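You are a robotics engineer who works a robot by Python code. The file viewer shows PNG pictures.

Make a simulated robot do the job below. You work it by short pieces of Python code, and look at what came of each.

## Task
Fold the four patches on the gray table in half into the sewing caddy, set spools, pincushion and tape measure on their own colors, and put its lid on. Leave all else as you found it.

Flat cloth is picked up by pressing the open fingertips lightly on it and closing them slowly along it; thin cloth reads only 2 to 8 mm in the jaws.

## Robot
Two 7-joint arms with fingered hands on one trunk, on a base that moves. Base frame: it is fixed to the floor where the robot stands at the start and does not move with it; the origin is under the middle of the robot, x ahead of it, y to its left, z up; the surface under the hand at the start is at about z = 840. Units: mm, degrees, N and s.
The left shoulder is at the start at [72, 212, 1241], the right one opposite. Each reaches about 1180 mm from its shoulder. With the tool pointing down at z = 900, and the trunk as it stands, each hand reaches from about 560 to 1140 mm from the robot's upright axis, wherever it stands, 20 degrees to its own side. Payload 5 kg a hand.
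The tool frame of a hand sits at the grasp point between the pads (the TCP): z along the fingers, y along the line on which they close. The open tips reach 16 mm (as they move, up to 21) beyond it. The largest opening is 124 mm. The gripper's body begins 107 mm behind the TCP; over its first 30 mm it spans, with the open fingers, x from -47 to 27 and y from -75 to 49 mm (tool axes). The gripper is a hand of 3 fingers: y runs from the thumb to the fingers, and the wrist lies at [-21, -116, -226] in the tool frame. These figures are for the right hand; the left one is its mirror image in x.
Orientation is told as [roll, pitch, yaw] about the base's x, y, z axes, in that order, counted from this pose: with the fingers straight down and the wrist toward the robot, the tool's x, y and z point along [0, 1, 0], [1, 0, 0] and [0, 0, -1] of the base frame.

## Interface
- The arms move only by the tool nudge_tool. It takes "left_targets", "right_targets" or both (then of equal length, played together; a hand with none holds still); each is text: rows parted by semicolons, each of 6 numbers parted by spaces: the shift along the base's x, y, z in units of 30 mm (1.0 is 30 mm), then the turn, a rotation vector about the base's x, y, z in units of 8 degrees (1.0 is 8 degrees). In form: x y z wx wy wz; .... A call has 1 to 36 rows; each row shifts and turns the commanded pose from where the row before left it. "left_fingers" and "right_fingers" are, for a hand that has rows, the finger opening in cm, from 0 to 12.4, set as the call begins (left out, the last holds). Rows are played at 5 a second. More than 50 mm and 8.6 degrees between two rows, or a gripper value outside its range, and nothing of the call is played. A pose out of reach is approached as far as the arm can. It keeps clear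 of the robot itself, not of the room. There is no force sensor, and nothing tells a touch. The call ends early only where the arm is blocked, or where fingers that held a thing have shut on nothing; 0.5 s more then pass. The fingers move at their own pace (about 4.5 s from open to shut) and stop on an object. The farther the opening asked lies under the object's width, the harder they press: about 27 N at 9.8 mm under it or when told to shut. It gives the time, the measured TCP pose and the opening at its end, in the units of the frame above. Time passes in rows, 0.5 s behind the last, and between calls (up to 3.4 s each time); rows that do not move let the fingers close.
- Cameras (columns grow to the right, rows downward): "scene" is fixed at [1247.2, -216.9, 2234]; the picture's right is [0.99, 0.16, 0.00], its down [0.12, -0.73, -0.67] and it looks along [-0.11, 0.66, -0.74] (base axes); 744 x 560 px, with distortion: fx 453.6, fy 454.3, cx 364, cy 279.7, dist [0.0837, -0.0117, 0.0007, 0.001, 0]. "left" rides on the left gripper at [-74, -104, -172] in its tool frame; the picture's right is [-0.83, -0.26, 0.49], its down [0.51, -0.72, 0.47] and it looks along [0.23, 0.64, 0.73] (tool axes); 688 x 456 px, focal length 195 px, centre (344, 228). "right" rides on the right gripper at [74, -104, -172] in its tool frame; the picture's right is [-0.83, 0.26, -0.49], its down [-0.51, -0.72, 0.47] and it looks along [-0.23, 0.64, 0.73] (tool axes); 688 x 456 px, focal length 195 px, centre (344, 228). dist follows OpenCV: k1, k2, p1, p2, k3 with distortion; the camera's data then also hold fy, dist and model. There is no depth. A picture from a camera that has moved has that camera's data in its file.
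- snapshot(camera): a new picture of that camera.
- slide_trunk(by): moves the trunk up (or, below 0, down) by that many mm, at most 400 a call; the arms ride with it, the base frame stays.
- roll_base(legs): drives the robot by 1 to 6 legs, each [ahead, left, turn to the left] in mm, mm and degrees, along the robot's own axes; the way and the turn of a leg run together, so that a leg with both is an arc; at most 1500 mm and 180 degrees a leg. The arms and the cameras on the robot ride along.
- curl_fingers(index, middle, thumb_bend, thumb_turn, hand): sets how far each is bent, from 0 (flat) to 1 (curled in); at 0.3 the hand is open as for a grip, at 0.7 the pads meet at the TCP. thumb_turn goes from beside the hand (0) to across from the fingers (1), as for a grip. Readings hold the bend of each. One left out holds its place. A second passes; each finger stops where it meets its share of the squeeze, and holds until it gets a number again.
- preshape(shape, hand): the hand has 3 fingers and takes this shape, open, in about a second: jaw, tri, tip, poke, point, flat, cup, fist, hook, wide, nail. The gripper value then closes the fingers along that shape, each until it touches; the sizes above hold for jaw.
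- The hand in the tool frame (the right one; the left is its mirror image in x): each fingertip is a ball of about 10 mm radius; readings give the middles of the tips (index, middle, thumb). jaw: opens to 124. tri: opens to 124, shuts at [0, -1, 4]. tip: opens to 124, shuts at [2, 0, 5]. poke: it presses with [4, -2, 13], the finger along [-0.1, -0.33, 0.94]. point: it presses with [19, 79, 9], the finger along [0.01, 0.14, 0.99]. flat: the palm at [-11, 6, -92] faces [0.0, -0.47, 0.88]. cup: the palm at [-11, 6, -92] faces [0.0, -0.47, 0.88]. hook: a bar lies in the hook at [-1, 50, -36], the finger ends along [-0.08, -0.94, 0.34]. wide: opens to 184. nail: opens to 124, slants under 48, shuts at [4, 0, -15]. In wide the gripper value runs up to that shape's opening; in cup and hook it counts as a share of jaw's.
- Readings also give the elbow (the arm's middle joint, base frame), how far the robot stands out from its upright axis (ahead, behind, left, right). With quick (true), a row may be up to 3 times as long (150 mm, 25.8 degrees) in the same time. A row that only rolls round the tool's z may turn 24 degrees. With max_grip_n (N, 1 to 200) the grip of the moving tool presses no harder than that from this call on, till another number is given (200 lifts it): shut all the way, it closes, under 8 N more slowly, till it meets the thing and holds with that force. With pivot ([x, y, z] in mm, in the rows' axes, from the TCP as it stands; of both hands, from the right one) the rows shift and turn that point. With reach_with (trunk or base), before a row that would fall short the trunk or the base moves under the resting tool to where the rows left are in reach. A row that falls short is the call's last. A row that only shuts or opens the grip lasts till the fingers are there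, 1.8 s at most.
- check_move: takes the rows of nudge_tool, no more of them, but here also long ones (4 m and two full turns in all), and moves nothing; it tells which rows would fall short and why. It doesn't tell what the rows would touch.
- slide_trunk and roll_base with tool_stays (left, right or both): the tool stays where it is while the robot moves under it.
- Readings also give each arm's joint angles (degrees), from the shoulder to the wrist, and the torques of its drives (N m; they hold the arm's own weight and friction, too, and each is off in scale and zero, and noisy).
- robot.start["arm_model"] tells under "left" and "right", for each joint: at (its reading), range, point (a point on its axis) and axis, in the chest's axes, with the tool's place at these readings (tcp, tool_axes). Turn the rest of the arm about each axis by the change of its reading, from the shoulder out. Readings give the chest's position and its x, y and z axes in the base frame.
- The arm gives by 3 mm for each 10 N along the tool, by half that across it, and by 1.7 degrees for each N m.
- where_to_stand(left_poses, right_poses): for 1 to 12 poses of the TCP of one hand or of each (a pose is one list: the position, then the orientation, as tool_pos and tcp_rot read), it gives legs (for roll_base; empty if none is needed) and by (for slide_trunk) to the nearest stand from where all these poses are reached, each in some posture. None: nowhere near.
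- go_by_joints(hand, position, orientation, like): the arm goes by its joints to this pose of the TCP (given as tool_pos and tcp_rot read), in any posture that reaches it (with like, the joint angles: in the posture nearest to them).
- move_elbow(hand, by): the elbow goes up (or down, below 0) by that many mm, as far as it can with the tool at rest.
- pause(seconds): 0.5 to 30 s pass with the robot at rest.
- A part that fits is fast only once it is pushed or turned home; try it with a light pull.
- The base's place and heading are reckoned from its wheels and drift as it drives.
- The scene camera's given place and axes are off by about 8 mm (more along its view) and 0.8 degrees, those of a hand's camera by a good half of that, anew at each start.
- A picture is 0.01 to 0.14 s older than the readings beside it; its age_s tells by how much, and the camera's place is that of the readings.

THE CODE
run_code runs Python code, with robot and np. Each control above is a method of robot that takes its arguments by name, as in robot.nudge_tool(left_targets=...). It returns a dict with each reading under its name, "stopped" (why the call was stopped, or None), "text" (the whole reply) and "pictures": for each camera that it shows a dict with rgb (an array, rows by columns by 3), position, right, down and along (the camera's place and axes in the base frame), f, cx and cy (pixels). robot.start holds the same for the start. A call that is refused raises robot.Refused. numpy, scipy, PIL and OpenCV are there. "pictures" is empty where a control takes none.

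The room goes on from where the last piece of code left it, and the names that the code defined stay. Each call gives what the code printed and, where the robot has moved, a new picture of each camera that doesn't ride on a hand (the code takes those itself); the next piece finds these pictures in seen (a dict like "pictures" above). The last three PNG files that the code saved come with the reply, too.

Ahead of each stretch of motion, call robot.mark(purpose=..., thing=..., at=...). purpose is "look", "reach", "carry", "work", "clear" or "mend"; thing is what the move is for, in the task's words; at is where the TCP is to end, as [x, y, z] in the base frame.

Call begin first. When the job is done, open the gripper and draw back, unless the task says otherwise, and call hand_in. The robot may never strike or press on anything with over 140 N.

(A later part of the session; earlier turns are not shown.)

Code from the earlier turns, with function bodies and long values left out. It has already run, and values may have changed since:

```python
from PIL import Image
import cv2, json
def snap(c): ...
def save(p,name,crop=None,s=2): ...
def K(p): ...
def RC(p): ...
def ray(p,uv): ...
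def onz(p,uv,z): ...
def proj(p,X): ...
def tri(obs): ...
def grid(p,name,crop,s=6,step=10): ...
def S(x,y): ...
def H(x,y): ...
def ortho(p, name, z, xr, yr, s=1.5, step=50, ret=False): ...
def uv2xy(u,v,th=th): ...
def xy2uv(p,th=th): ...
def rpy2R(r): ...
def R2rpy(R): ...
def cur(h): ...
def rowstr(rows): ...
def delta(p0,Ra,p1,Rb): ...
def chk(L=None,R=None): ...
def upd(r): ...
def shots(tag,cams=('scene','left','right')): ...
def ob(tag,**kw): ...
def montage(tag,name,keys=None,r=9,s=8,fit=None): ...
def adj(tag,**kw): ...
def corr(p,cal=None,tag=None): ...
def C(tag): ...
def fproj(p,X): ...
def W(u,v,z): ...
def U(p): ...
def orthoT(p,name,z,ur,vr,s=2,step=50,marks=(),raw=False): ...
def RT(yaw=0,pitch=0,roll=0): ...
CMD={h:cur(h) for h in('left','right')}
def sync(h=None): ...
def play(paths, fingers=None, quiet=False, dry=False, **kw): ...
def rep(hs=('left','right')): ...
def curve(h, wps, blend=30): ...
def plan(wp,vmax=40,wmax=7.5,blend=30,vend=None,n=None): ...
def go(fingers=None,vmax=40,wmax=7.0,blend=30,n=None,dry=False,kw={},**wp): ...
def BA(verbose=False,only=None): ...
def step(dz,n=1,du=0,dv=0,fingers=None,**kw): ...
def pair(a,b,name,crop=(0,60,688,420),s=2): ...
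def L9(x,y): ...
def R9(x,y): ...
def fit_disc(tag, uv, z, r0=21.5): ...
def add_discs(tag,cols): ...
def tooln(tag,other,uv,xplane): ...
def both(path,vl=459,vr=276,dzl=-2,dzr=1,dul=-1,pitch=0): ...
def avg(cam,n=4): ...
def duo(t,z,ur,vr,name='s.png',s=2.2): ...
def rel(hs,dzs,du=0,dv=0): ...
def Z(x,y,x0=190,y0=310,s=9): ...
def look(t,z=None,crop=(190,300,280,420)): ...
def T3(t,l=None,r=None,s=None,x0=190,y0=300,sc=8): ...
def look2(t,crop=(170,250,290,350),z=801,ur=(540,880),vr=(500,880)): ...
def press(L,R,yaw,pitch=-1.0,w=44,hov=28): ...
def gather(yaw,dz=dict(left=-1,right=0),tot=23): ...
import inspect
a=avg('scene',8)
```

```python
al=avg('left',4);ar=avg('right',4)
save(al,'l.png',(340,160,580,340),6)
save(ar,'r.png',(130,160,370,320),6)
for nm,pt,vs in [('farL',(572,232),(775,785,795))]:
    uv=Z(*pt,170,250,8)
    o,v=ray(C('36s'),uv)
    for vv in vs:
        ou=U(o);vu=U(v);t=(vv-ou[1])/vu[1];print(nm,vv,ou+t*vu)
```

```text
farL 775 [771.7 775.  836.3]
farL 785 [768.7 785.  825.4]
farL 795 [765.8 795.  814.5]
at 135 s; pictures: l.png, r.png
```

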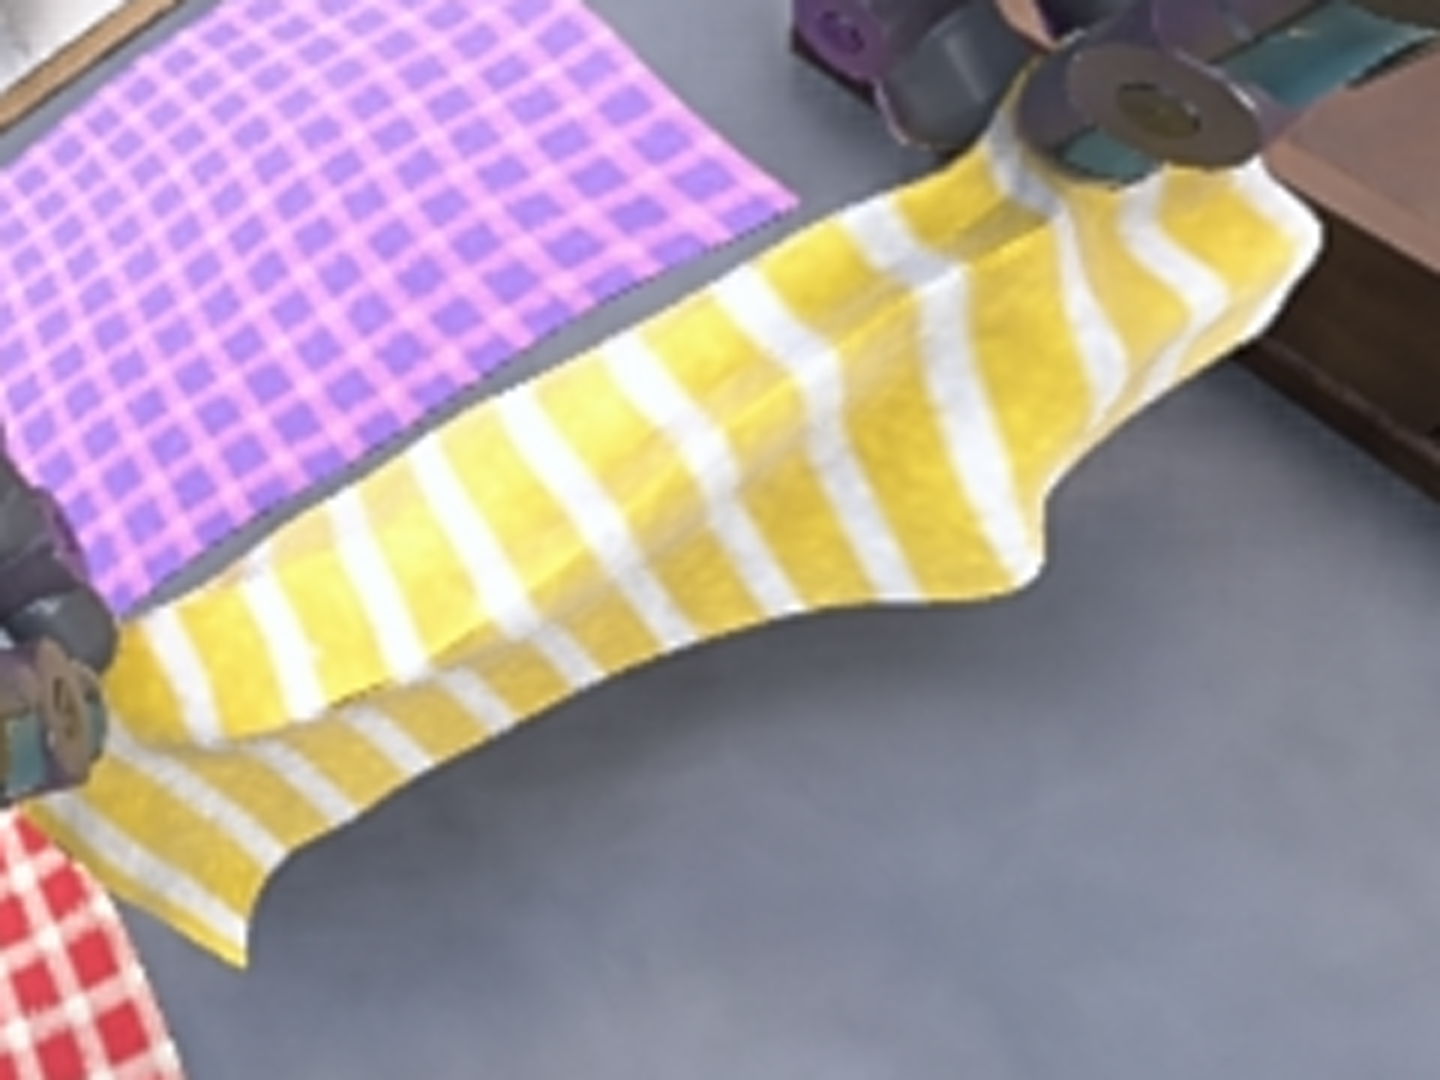

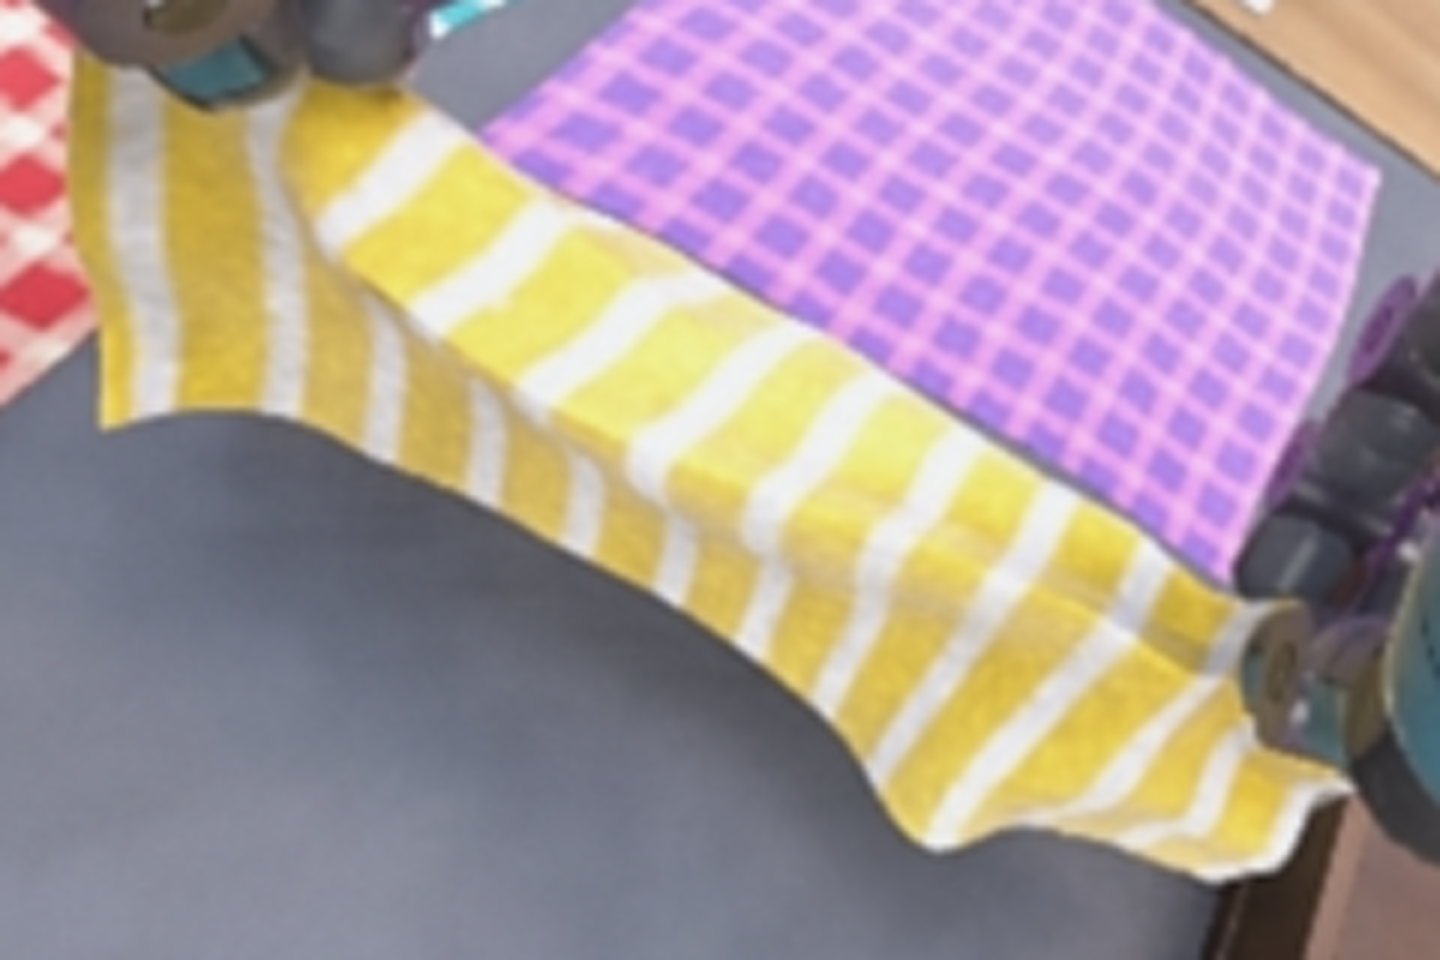

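```python
Lp=[(240,935),(278,862),(345,815),(420,768),(502,725),(590,683),(683,643),(785,610),(898,598),(1025,582),(1100,425),(1150,400),(1260,335)]
Rp=[(155,412),(283,415),(380,458),(485,503),(580,552),(668,602),(748,657),(825,710),(878,782),(940,848),(1030,822),(1120,842),(1215,877)]
for a,b in zip(Lp,Rp):
    X,e=tri([(C('36l'),Z(*a,340,160,6)),(C('36r'),Z(*b,130,160,6))]);print(U(X),np.round(e,1).tolist())
print('ridge')
for a,b in [((160,615),(440,125)),((255,570),(550,205)),((335,492),(700,272)),((425,440),(795,322)),((515,392),(880,375)),((615,338),(965,432)),((728,275),(1060,482)),((865,205),(1148,545)),((1000,140),(1250,605))]:
    X,e=tri([(C('36l'),Z(*a,340,160,6)),(C('36r'),Z(*b,130,160,6))]);print(U(X),np.round(e,1).tolist())
print('crease')
for a,b in [((210,738),(330,245)),((310,712),(428,325)),((410,675),(530,405)),((520,625),(645,475)),((620,545),(768,520)),((720,470),(885,545)),((818,375),(1005,580)),((945,280),(1120,635)),((1055,215),(1215,680))]:
    X,e=tri([(C('36l'),Z(*a,340,160,6)),(C('36r'),Z(*b,130,160,6))]);print(U(X),np.round(e,1).tolist())
```

```text
[730.8 782.6 827.7] [[0.1, 0.2], [0.3, -0.2]]
[741.4 766.5 828.3] [[0.1, 0.2], [0.2, -0.1]]
[741.7 745.9 832.7] [[0.2, 0.6], [0.6, -0.5]]
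[743.4 725.1 832.3] [[0.2, 0.4], [0.4, -0.4]]
[742.8 703.9 833.8] [[0.2, 0.4], [0.3, -0.3]]
[740.5 682.8 838.1] [[0.2, 0.4], [0.3, -0.3]]
[737.3 662.4 841. ] [[0.3, 0.7], [0.5, -0.6]]
[732.9 643.1 845.3] [[0.1, 0.3], [0.2, -0.2]]
[724.3 626.  846.9] [[0.2, 0.4], [0.3, -0.4]]
[716.  608.9 851.8] [[-0.1, -0.1], [-0.1, 0.1]]
[712.3 607.1 913. ] [[2.5, 3.1], [1.9, -2.9]]
[728.1 578.7 870.1] [[0.2, 0.3], [0.2, -0.2]]
[733.9 551.8 858.1] [[-0.3, -0.7], [-0.4, 0.5]]
ridge
[761.4 744.9 923.3] [[0.3, 0.8], [0.8, -0.6]]
[759.3 724.9 923.1] [[0.4, 0.9], [0.9, -0.8]]
[774.  705.6 906.2] [[0.5, 1.2], [1.0, -1.0]]
[770.  685.8 913.3] [[0.3, 0.8], [0.7, -0.7]]
[767.1 667.9 916.8] [[0.3, 0.7], [0.6, -0.6]]
[763.5 649.7 920.8] [[0.4, 0.9], [0.7, -0.7]]
[759.7 631.2 927.4] [[0.2, 0.4], [0.3, -0.3]]
[751.9 613.9 937.4] [[0.3, 0.8], [0.6, -0.6]]
[753.2 591.8 933.3] [[-0.1, -0.3], [-0.2, 0.2]]
crease
[744.7 751.3 901.6] [[0.3, 0.8], [0.9, -0.7]]
[739.  731.  904.3] [[0.1, 0.4], [0.4, -0.3]]
[736.4 711.7 902.2] [[0.2, 0.6], [0.6, -0.5]]
[734.4 690.4 903.6] [[0.2, 0.4], [0.4, -0.3]]
[735.4 669.4 909.8] [[0.3, 0.7], [0.6, -0.6]]
[735.2 651.3 920.5] [[-0.2, -0.5], [-0.4, 0.4]]
[739.7 631.1 922.4] [[-0.1, -0.2], [-0.1, 0.1]]
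[741.5 608.8 923.6] [[0.3, 0.6], [0.4, -0.4]]
[745.5 587.6 917.2] [[-0.1, -0.2], [-0.1, 0.1]]
at 135 s; pictures: none, as the robot has not moved
```

```python
def pp(path,vl,vr,ol=10,orr=-4,dzl=-2,dzr=1,yl=-3,yr=1):
    # path of the pinch line: (u,z[,dv[,lag of the right hand[,pitch]]])
    f=lambda p,i:(p[i] if len(p)>i else 0)
    return dict(left=[(W(p[0]+ol,vl+f(p,2),p[1]+dzl),RT(yl,f(p,4))) for p in path],right=[(W(p[0]+orr-f(p,3),vr+f(p,2),p[1]+dzr),RT(yr,f(p,4))) for p in path])
robot.mark(purpose='carry',thing='yellow patch',at=W(750,282,936).tolist())
go(**pp([(755,988,290),(760,990,20),(760,975,0),(755,936,0)],464,282),vmax=26,blend=25)
look('37')
```

```text
left t 139.0 uvz [764.3 463.1 933. ] err [-0.7 -0.9 -1. ] rot [-0.1 -0.2 -0.2] w 0.0 tips [[-7.6, -3.3, 2.0], [14.2, -4.1, 1.9], [0.6, -15.5, 1.2]] tipz [931.  931.1 931.7] 
   tq [46.49, -4.7, 12.63, 7.78, -1.03, 0.05, 0.18] q [98.8, 8.1, -77.0, 88.5, 35.9, -87.6, 71.1]
right t 139.0 uvz [750.3 280.5 935.5] err [-0.7 -1.5 -1.5] rot [0.2 0.1 0.1] w 7.7 tips [[8.7, 14.0, 4.0], [-16.2, 9.7, 4.4], [2.4, -3.4, -0.1]] tipz [931.5 931.  935.6] 
   tq [31.33, 6.41, 18.13, 0.84, -0.78, 1.08, 0.04] q [100.6, 68.7, -79.4, 105.8, 58.6, -58.1, 43.6]
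at 139 s; pictures: scene, l.png, r.png
```

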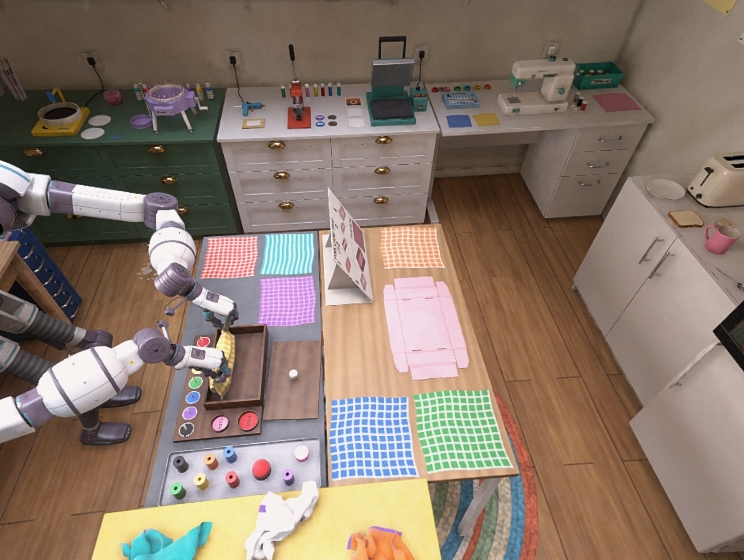

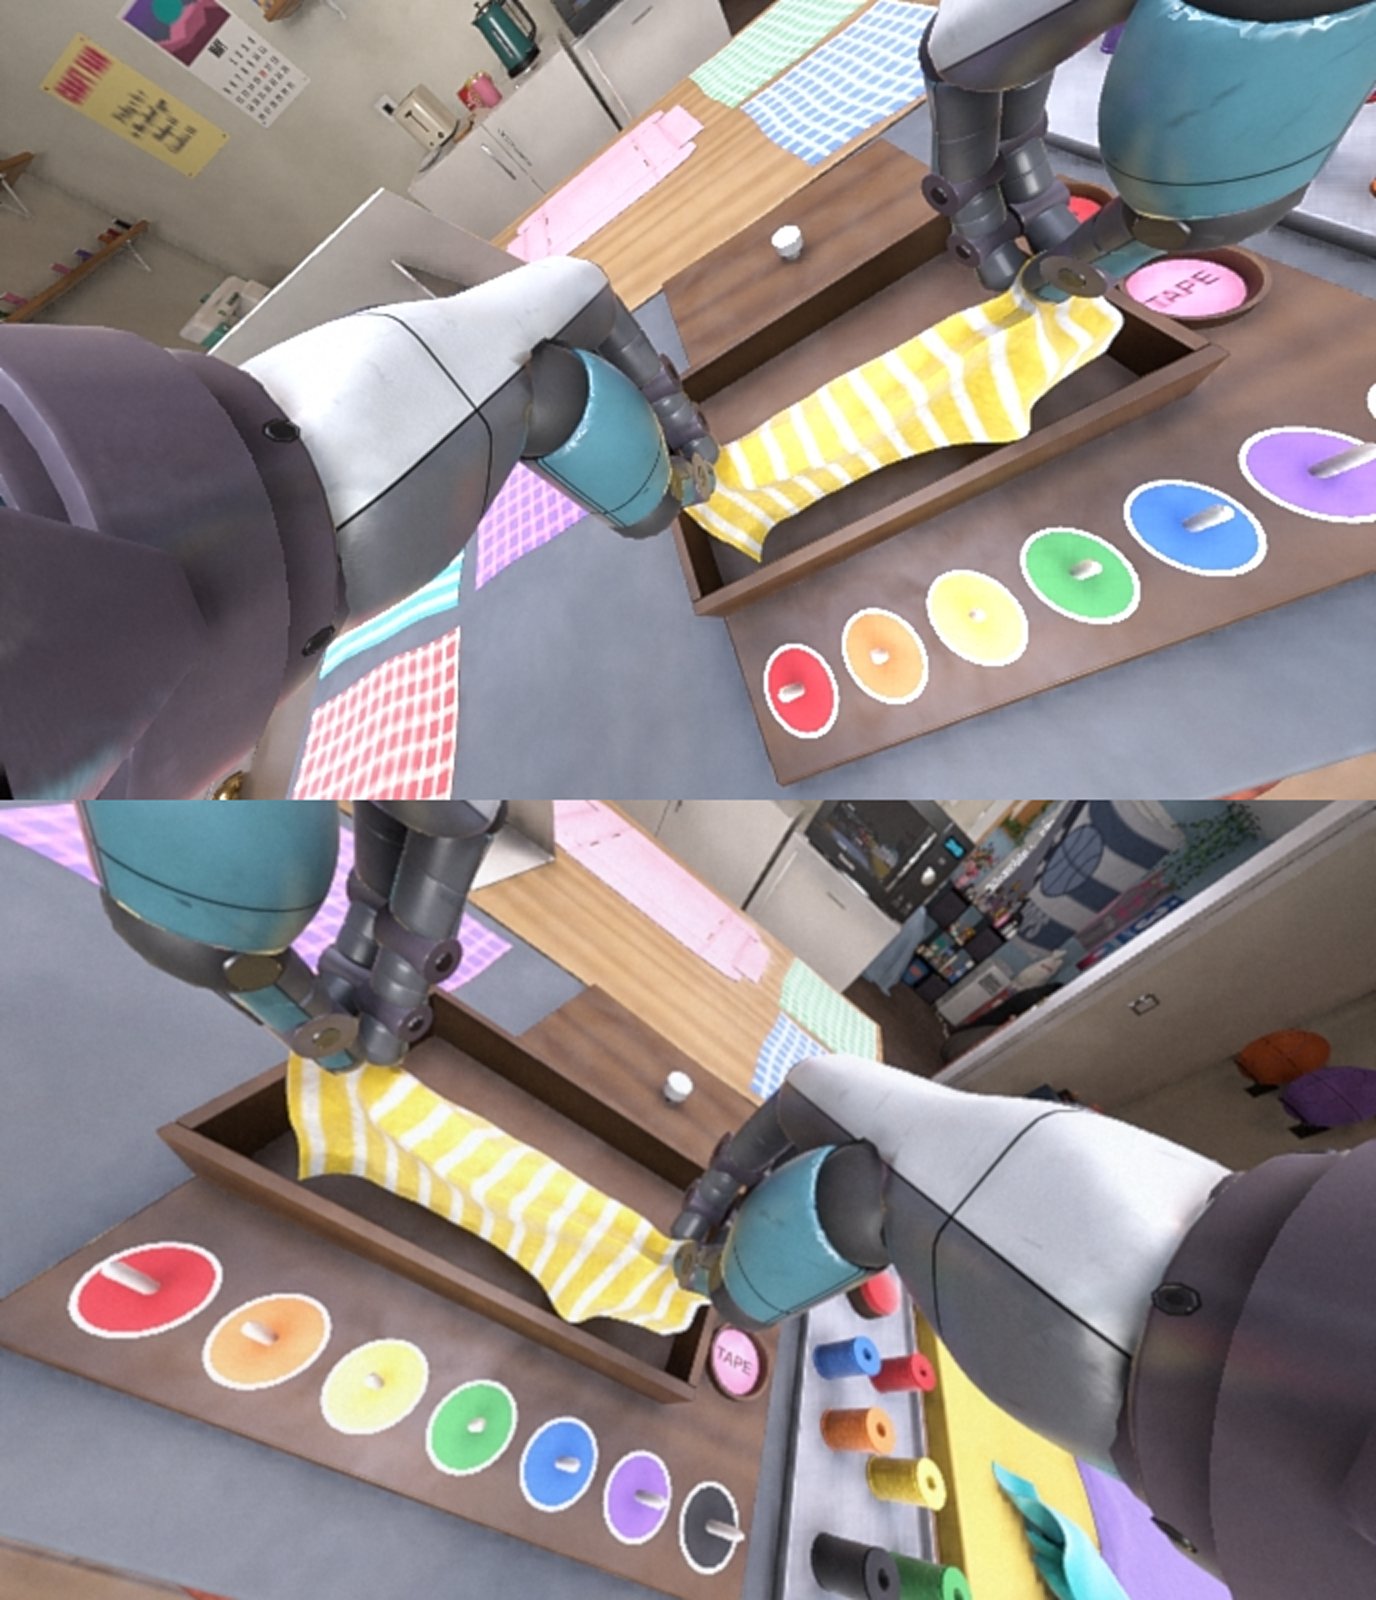

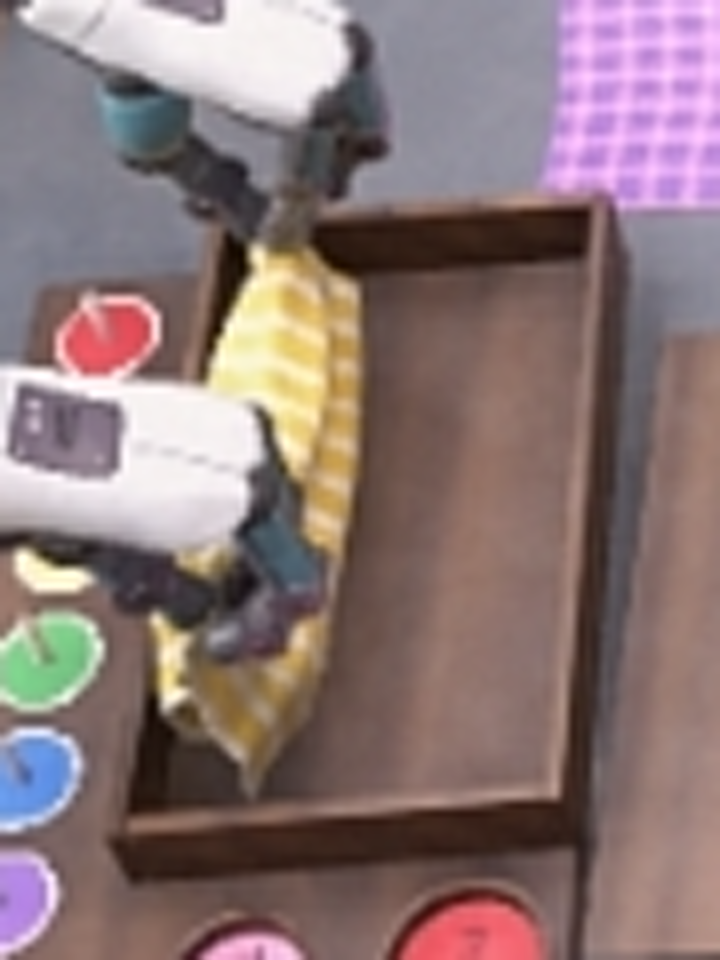

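```python
robot.mark(purpose='work',thing='yellow patch',at=W(803,282,853).tolist())
go(**pp([(714,938,0),(745,918,0),(778,893,0,3),(803,868,0,6),(816,852,0,9)],464,282),vmax=13,blend=10)
look('38')
```

```text
left t 142.7 uvz [825.8 462.9 849.5] err [-0.2 -1.1 -0.5] rot [ 0.   0.  -0.2] w 0.0 tips [[-7.6, -3.3, 2.0], [14.2, -4.1, 1.9], [0.6, -15.5, 1.2]] tipz [847.5 847.6 848.3] 
   tq [47.84, -5.11, 11.44, 8.7, -0.92, 0.22, 0.27] q [95.4, 5.0, -79.0, 74.6, 33.2, -76.4, 66.9]
right t 142.7 uvz [802.3 280.5 851.5] err [-0.7 -1.5 -1.5] rot [0.3 0.2 0.2] w 7.7 tips [[8.7, 14.0, 4.0], [-16.2, 9.7, 4.4], [2.4, -3.4, -0.1]] tipz [847.5 847.  851.6] 
   tq [35.41, 7.39, 17.84, 1.98, -0.7, 0.91, 0.06] q [97.2, 61.8, -82.9, 94.6, 55.6, -50.4, 42.8]
at 143 s; pictures: scene, l.png, r.png
```

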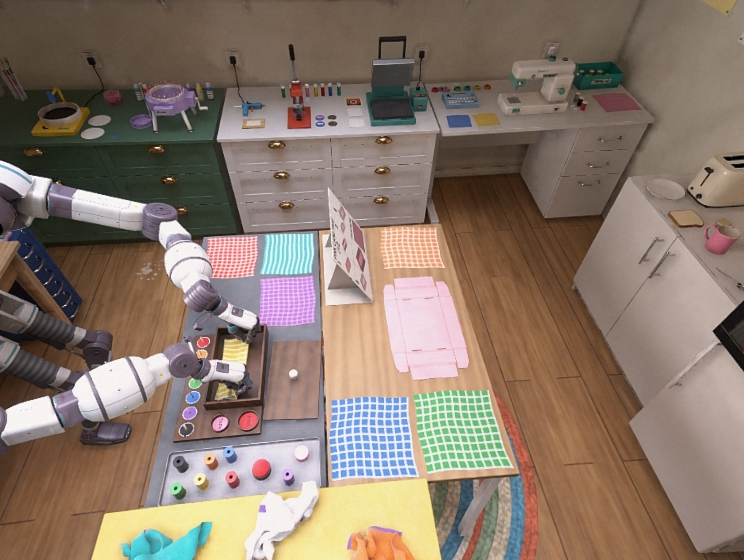

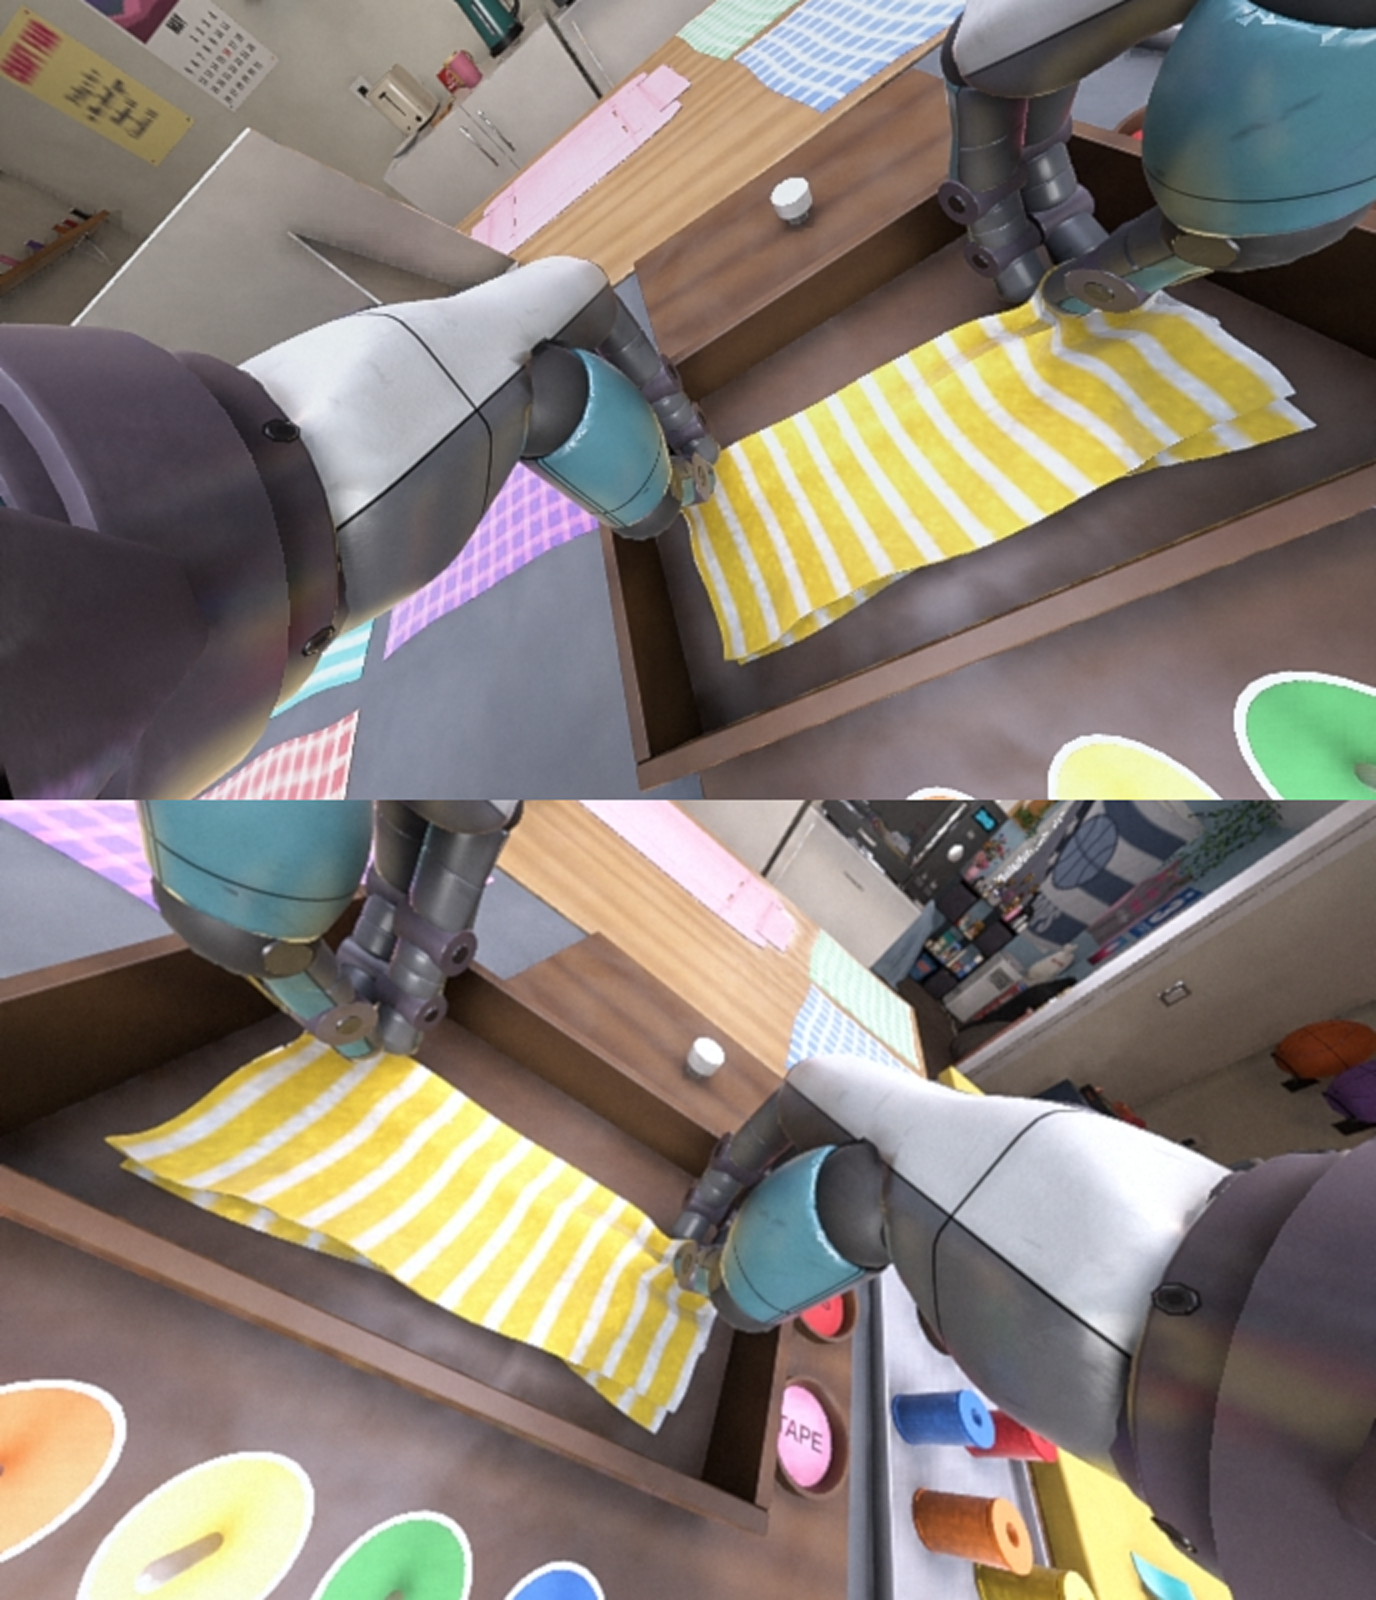

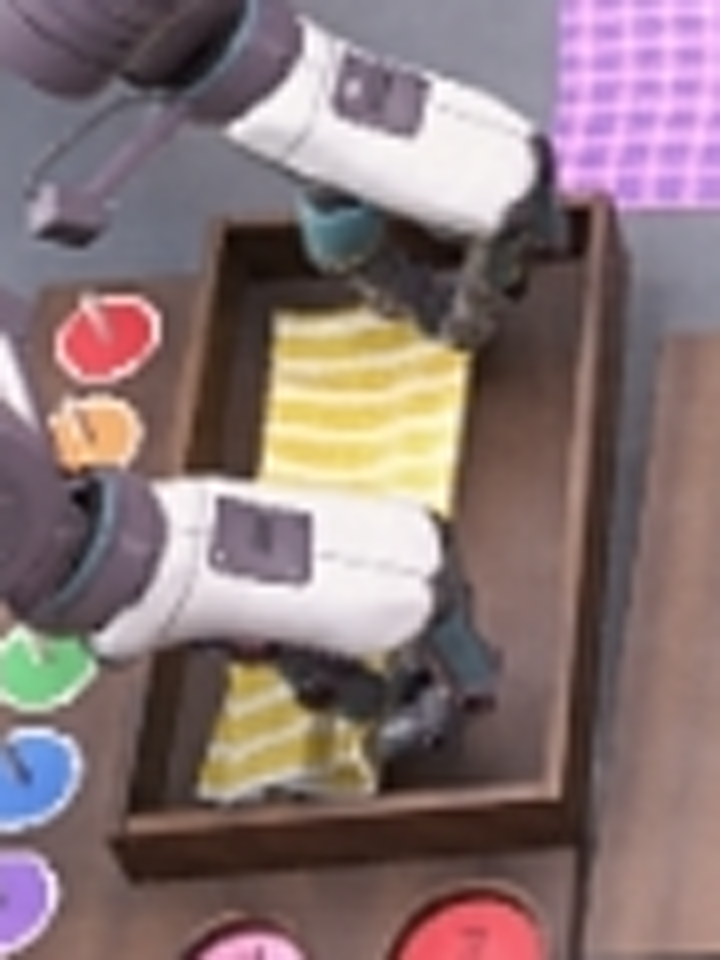

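```python
robot.mark(purpose='clear',thing='yellow patch',at=W(822,290,915).tolist())
seq=[(2,2),(4,6),(7,12),(11,20),(14,31),(17,45),(19,62)]
play({h:[(CMD[h][0]+W(a,0,b),CMD[h][1]) for a,b in seq] for h in('left','right')},dict(left=18,right=22))
look('39');duo('39',815,(690,900),(200,540),s=2.0)
```

```text
left t 145.1 uvz [844.3 463.4 911.3] err [-0.7 -0.6 -0.7] rot [ 0.  -0.1 -0.1] w 17.8 tips [[-8.2, 19.5, 4.8], [14.6, 17.6, 4.9], [-0.8, -19.9, 3.2]] tipz [906.5 906.4 908.1] 
   tq [48.82, -5.23, 11.6, 7.56, -0.86, 0.24, 0.18] q [99.6, 4.4, -76.7, 73.5, 36.7, -78.8, 64.1]
right t 145.1 uvz [821.1 280.8 913.9] err [-0.9 -1.2 -1.1] rot [0.2 0.1 0.2] w 20.6 tips [[7.7, 20.7, 4.3], [-15.7, 21.0, 3.6], [-0.3, -22.2, 3.8]] tipz [909.6 910.2 910.1] 
   tq [37.23, 6.25, 18.6, 0.55, -0.49, 1.05, -0.07] q [102.0, 61.2, -81.5, 93.6, 60.3, -55.0, 39.1]
at 145 s; pictures: scene, l.png, r.png, s.png
```

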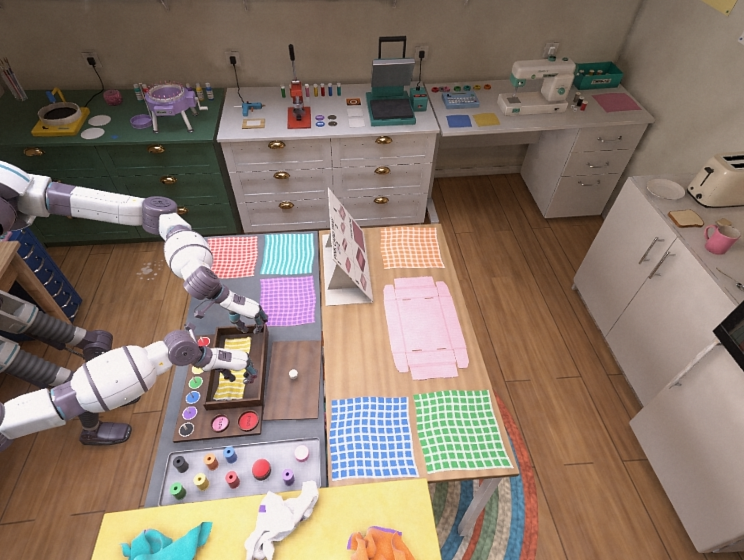

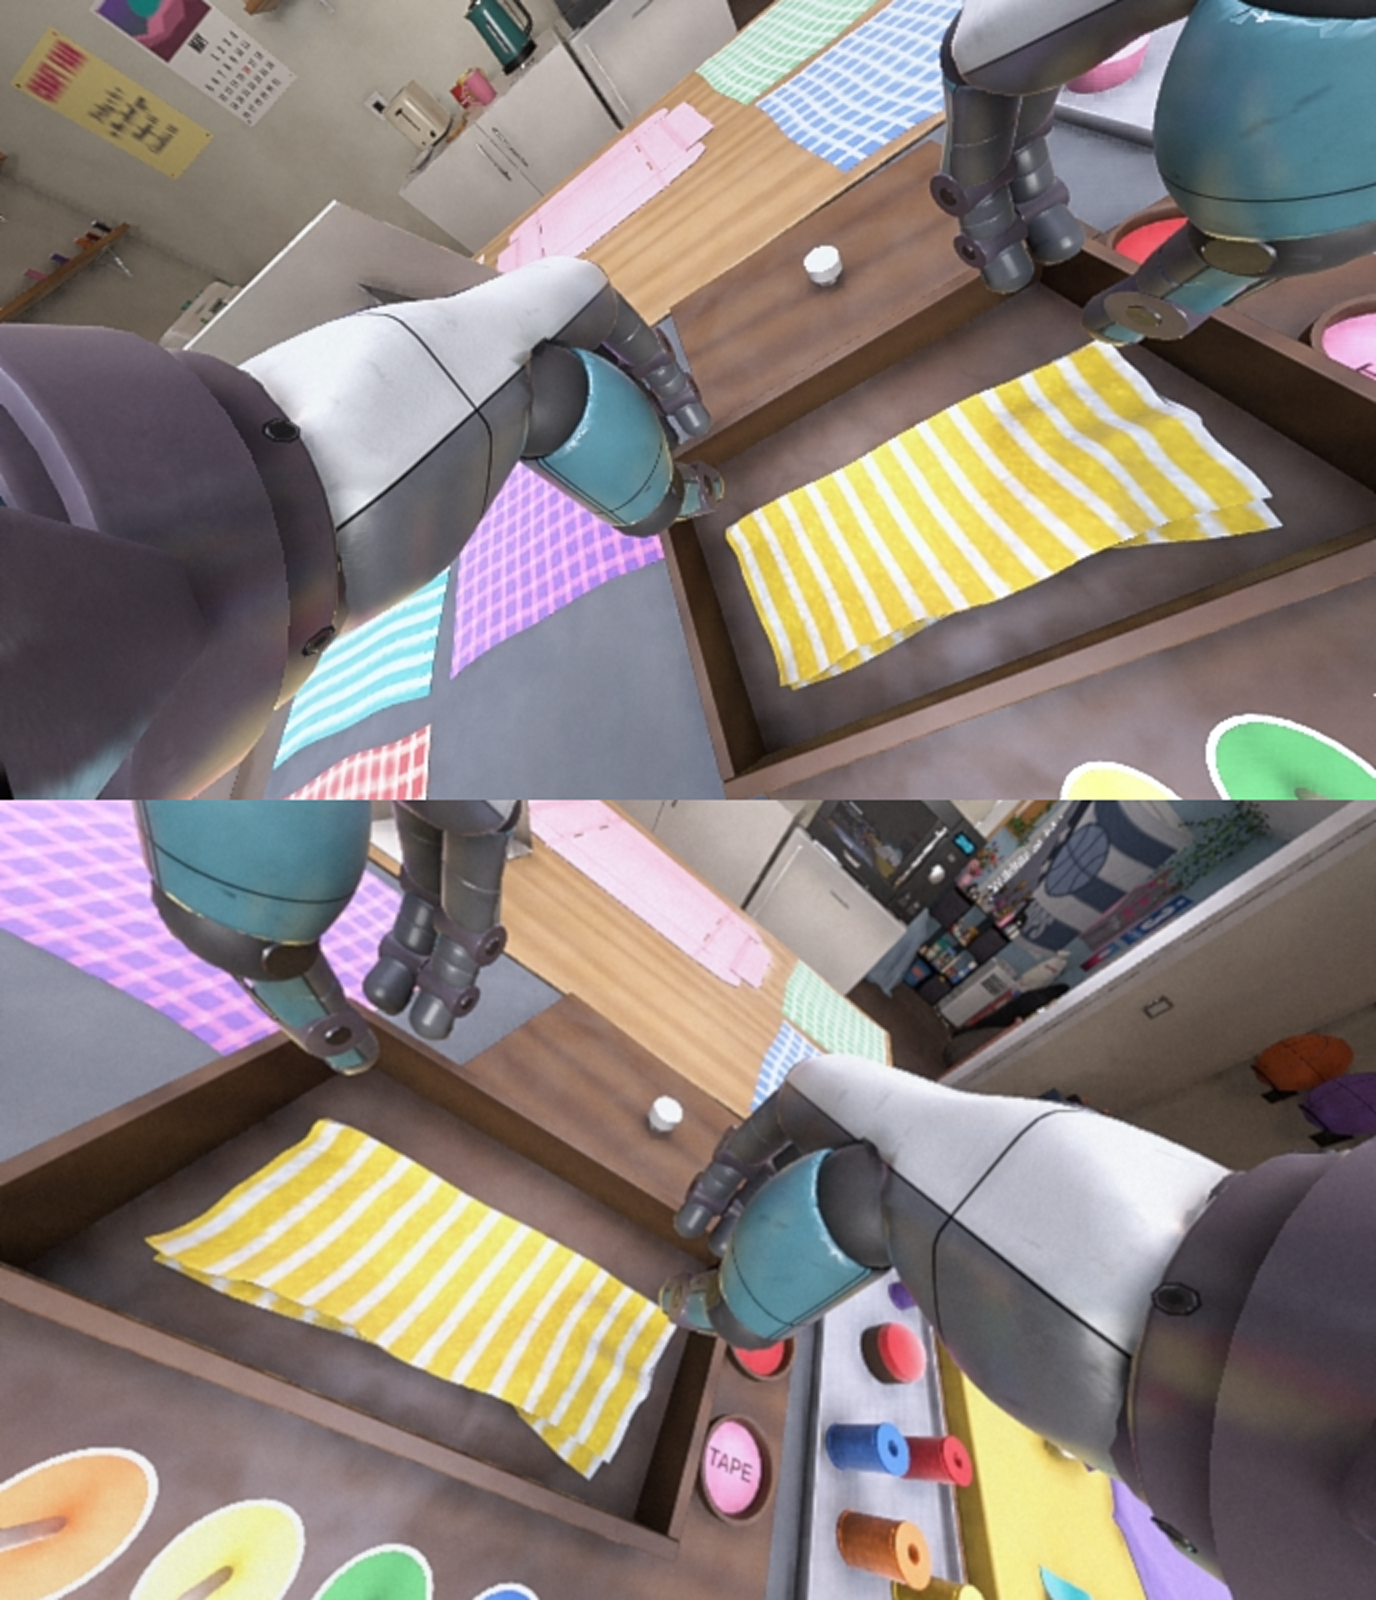

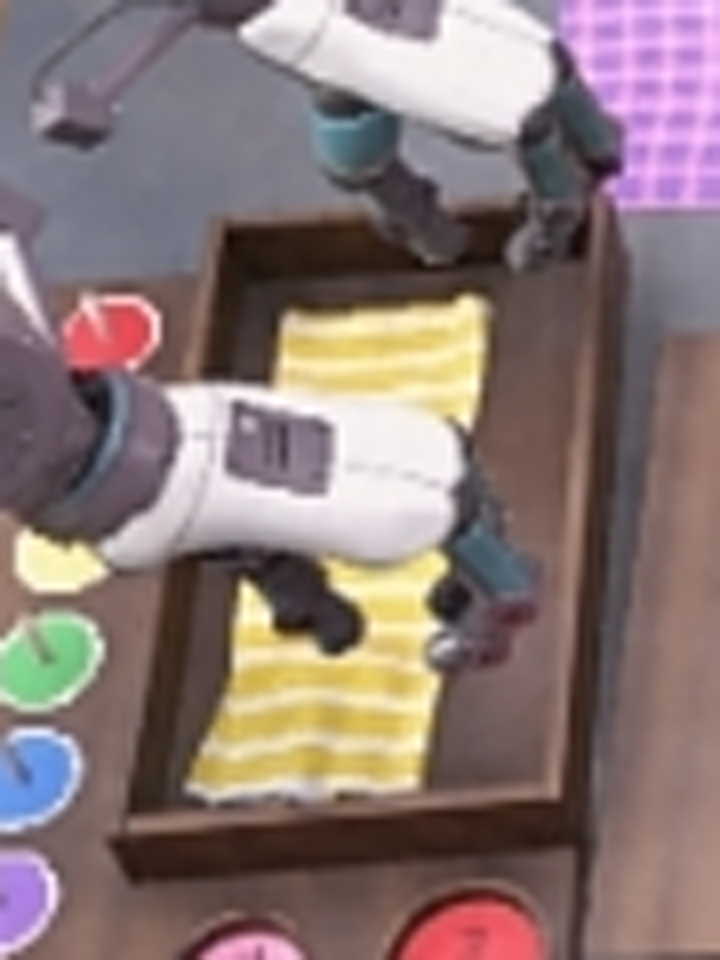

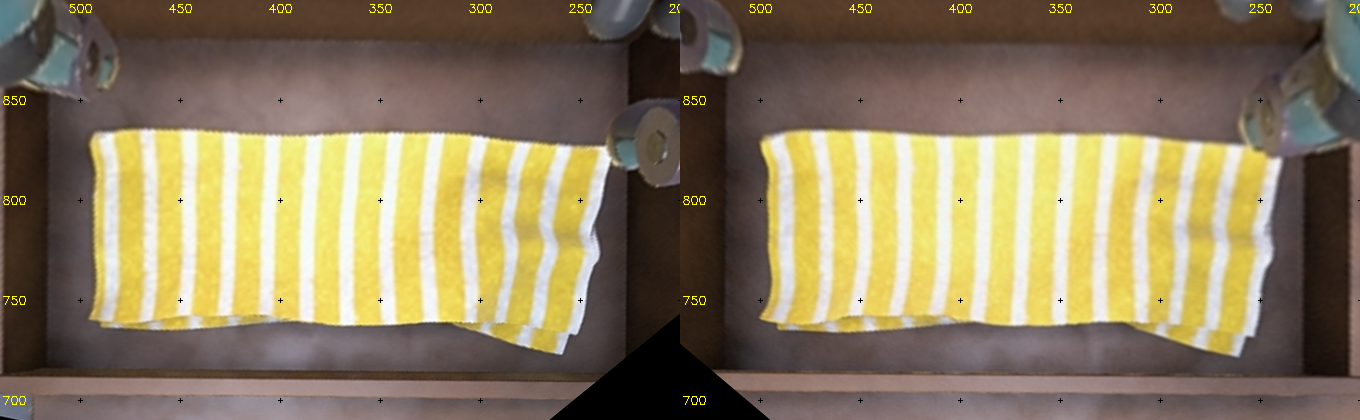

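```python
def hmap(t,ur,vr,zs=np.arange(806,872,1.5),s=1.5,win=15):
    cost=[]
    for z in zs:
        ims=[orthoT(C(t+h),None,z,ur,vr,s,raw=True).astype(np.float32) for h in'lr']
        g=[i[...,2]*1.0+i[...,0]*0.3+i[...,1]*0.3 for i in ims]
        k=(int(win*1.6)|1,win|1)
        m=[cv2.blur(x,k) for x in g]
        c=cv2.blur(g[0]*g[1],k)-m[0]*m[1];v=[cv2.blur(x*x,k)-y*y for x,y in zip(g,m)]
        cost.append(c/np.sqrt(np.maximum(v[0],9)*np.maximum(v[1],9)))
    cost=np.array(cost);return zs[cost.argmax(0)],cost.max(0),s
def hprint(t,us,vs,zs=np.arange(806,850,1.0)):
    ur=(min(us)-20,max(us)+20);vr=(min(vs)-20,max(vs)+20)
    Hm,Q,s=hmap(t,ur,vr,zs)
    print('     ',' '.join('%4d'%v for v in vs))
    for u in us: print('%4d:'%u,' '.join(('%4d'%Hm[int((ur[1]-u)*s),int((vr[1]-v)*s)] if Q[int((ur[1]-u)*s),int((vr[1]-v)*s)]>0.7 else '   .') for v in vs))
hprint('39',range(830,730,-10),range(480,250,-25),zs=np.arange(806,836,1.0))
duo('36',801,(800,1100),(510,850),name='l.png',s=2.0)
Image.fromarray(orthoT(C('39s'),None,801,(560,1100),(510,1110),1.8)).save('r.png')
```

```text
480  455  430  405  380  355  330  305  280  255
 830:  826  827  825  823  820  822  820  822  822  816
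 820:  833  834  833  831  830  830  828  828  830    .
 810:  831  831  829  829  829  828  826  829  832  829
 800:  828  828  829  829  828  827  827  832  832  835
 790:  826  827  827  826  826  826  827  835  832  833
 780:  827  826  826  825  825  827  830  835  835  833
 770:  827  826  826  826  826  828  833  835  835  834
 760:  826  827  828  828  828  833  835  835  833  832
 750:  827  829  833  833  833  835  835  835  831  832
 740:  834  829    .  835  835  829  830    .  826  828
at 145 s; pictures: l.png, r.png
```

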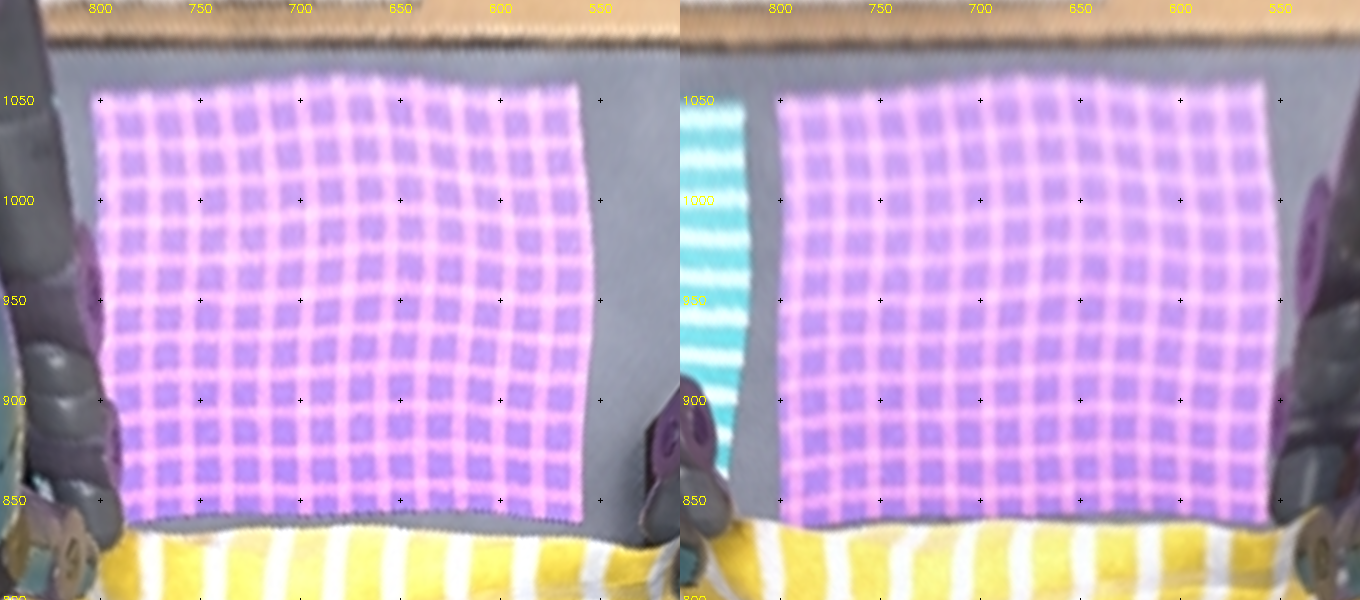

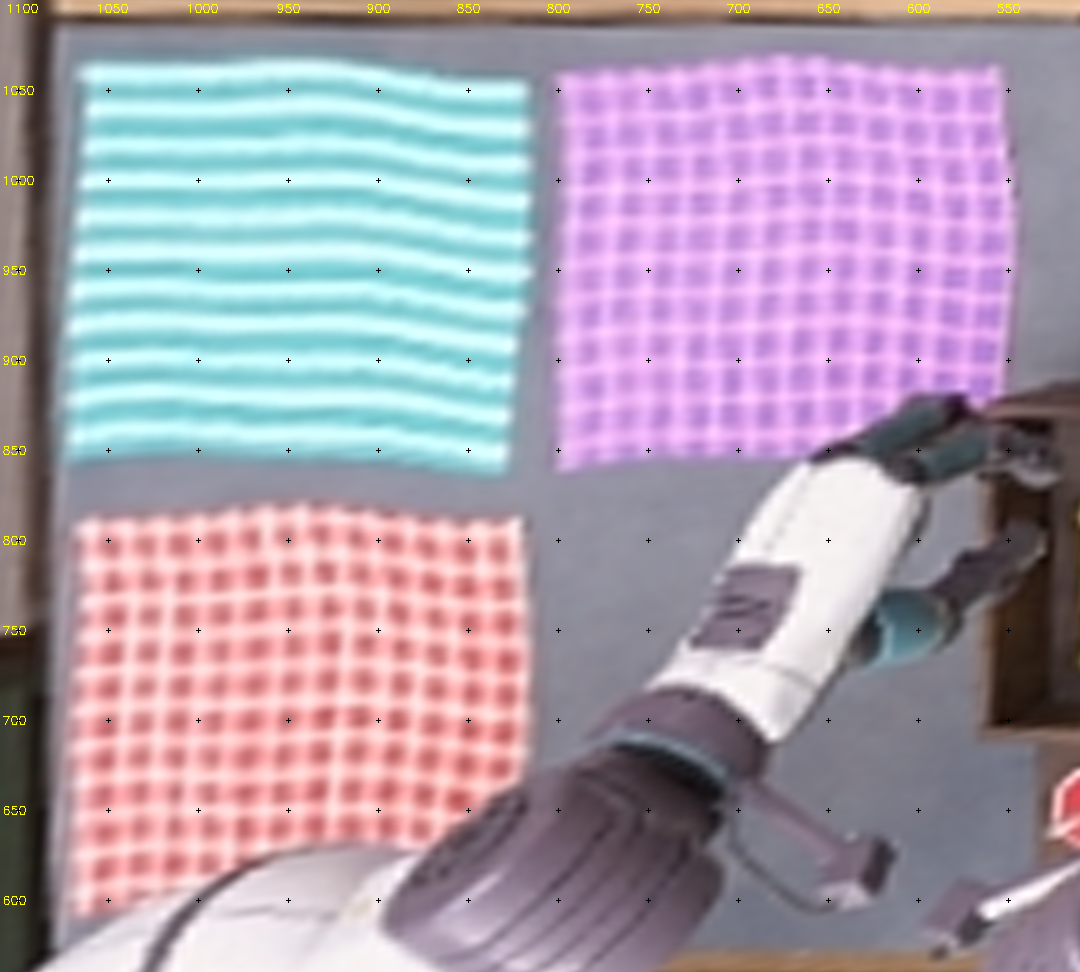

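```python
robot.mark(purpose='reach',thing='purple patch',at=W(949,580,816).tolist())
go(left=[(W(925,700,905),RT(-2,-1)),(W(949,767,846),RT(-2,-1))],right=[(W(915,530,915),RT(2,-1)),(W(949,580,850),RT(2,-1))],fingers=dict(left=46,right=46),vmax=32,blend=40)
look2('40',crop=(230,250,350,350),ur=(800,1100),vr=(500,850))
```

```text
left t 148.9 uvz [949.  766.4 845.5] err [-0.  -0.6 -0.5] rot [ 0.  -0.1 -0.2] w 44.4 tips [[-8.6, 32.6, 5.2], [14.2, 33.6, 5.1], [-0.3, -33.1, 3.4]] tipz [840.9 841.  841.5] 
   tq [51.62, 1.52, 10.95, 7.89, -0.48, 0.44, 0.2] q [95.5, 26.1, -73.4, 70.0, 43.3, -60.7, 45.9]
right t 148.9 uvz [948.3 578.3 848.3] err [-0.7 -1.7 -1.7] rot [0.1 0.2 0.1] w 43.8 tips [[8.2, 32.2, 4.8], [-15.9, 32.0, 4.7], [-0.4, -34.6, 4.2]] tipz [844.  844.  843.6] 
   tq [49.46, -0.14, 15.9, 2.54, -0.91, 0.91, 0.0] q [101.1, 26.2, -83.4, 70.0, 48.1, -57.9, 51.4]
at 149 s; pictures: scene, l.png, r.png, s.png
```

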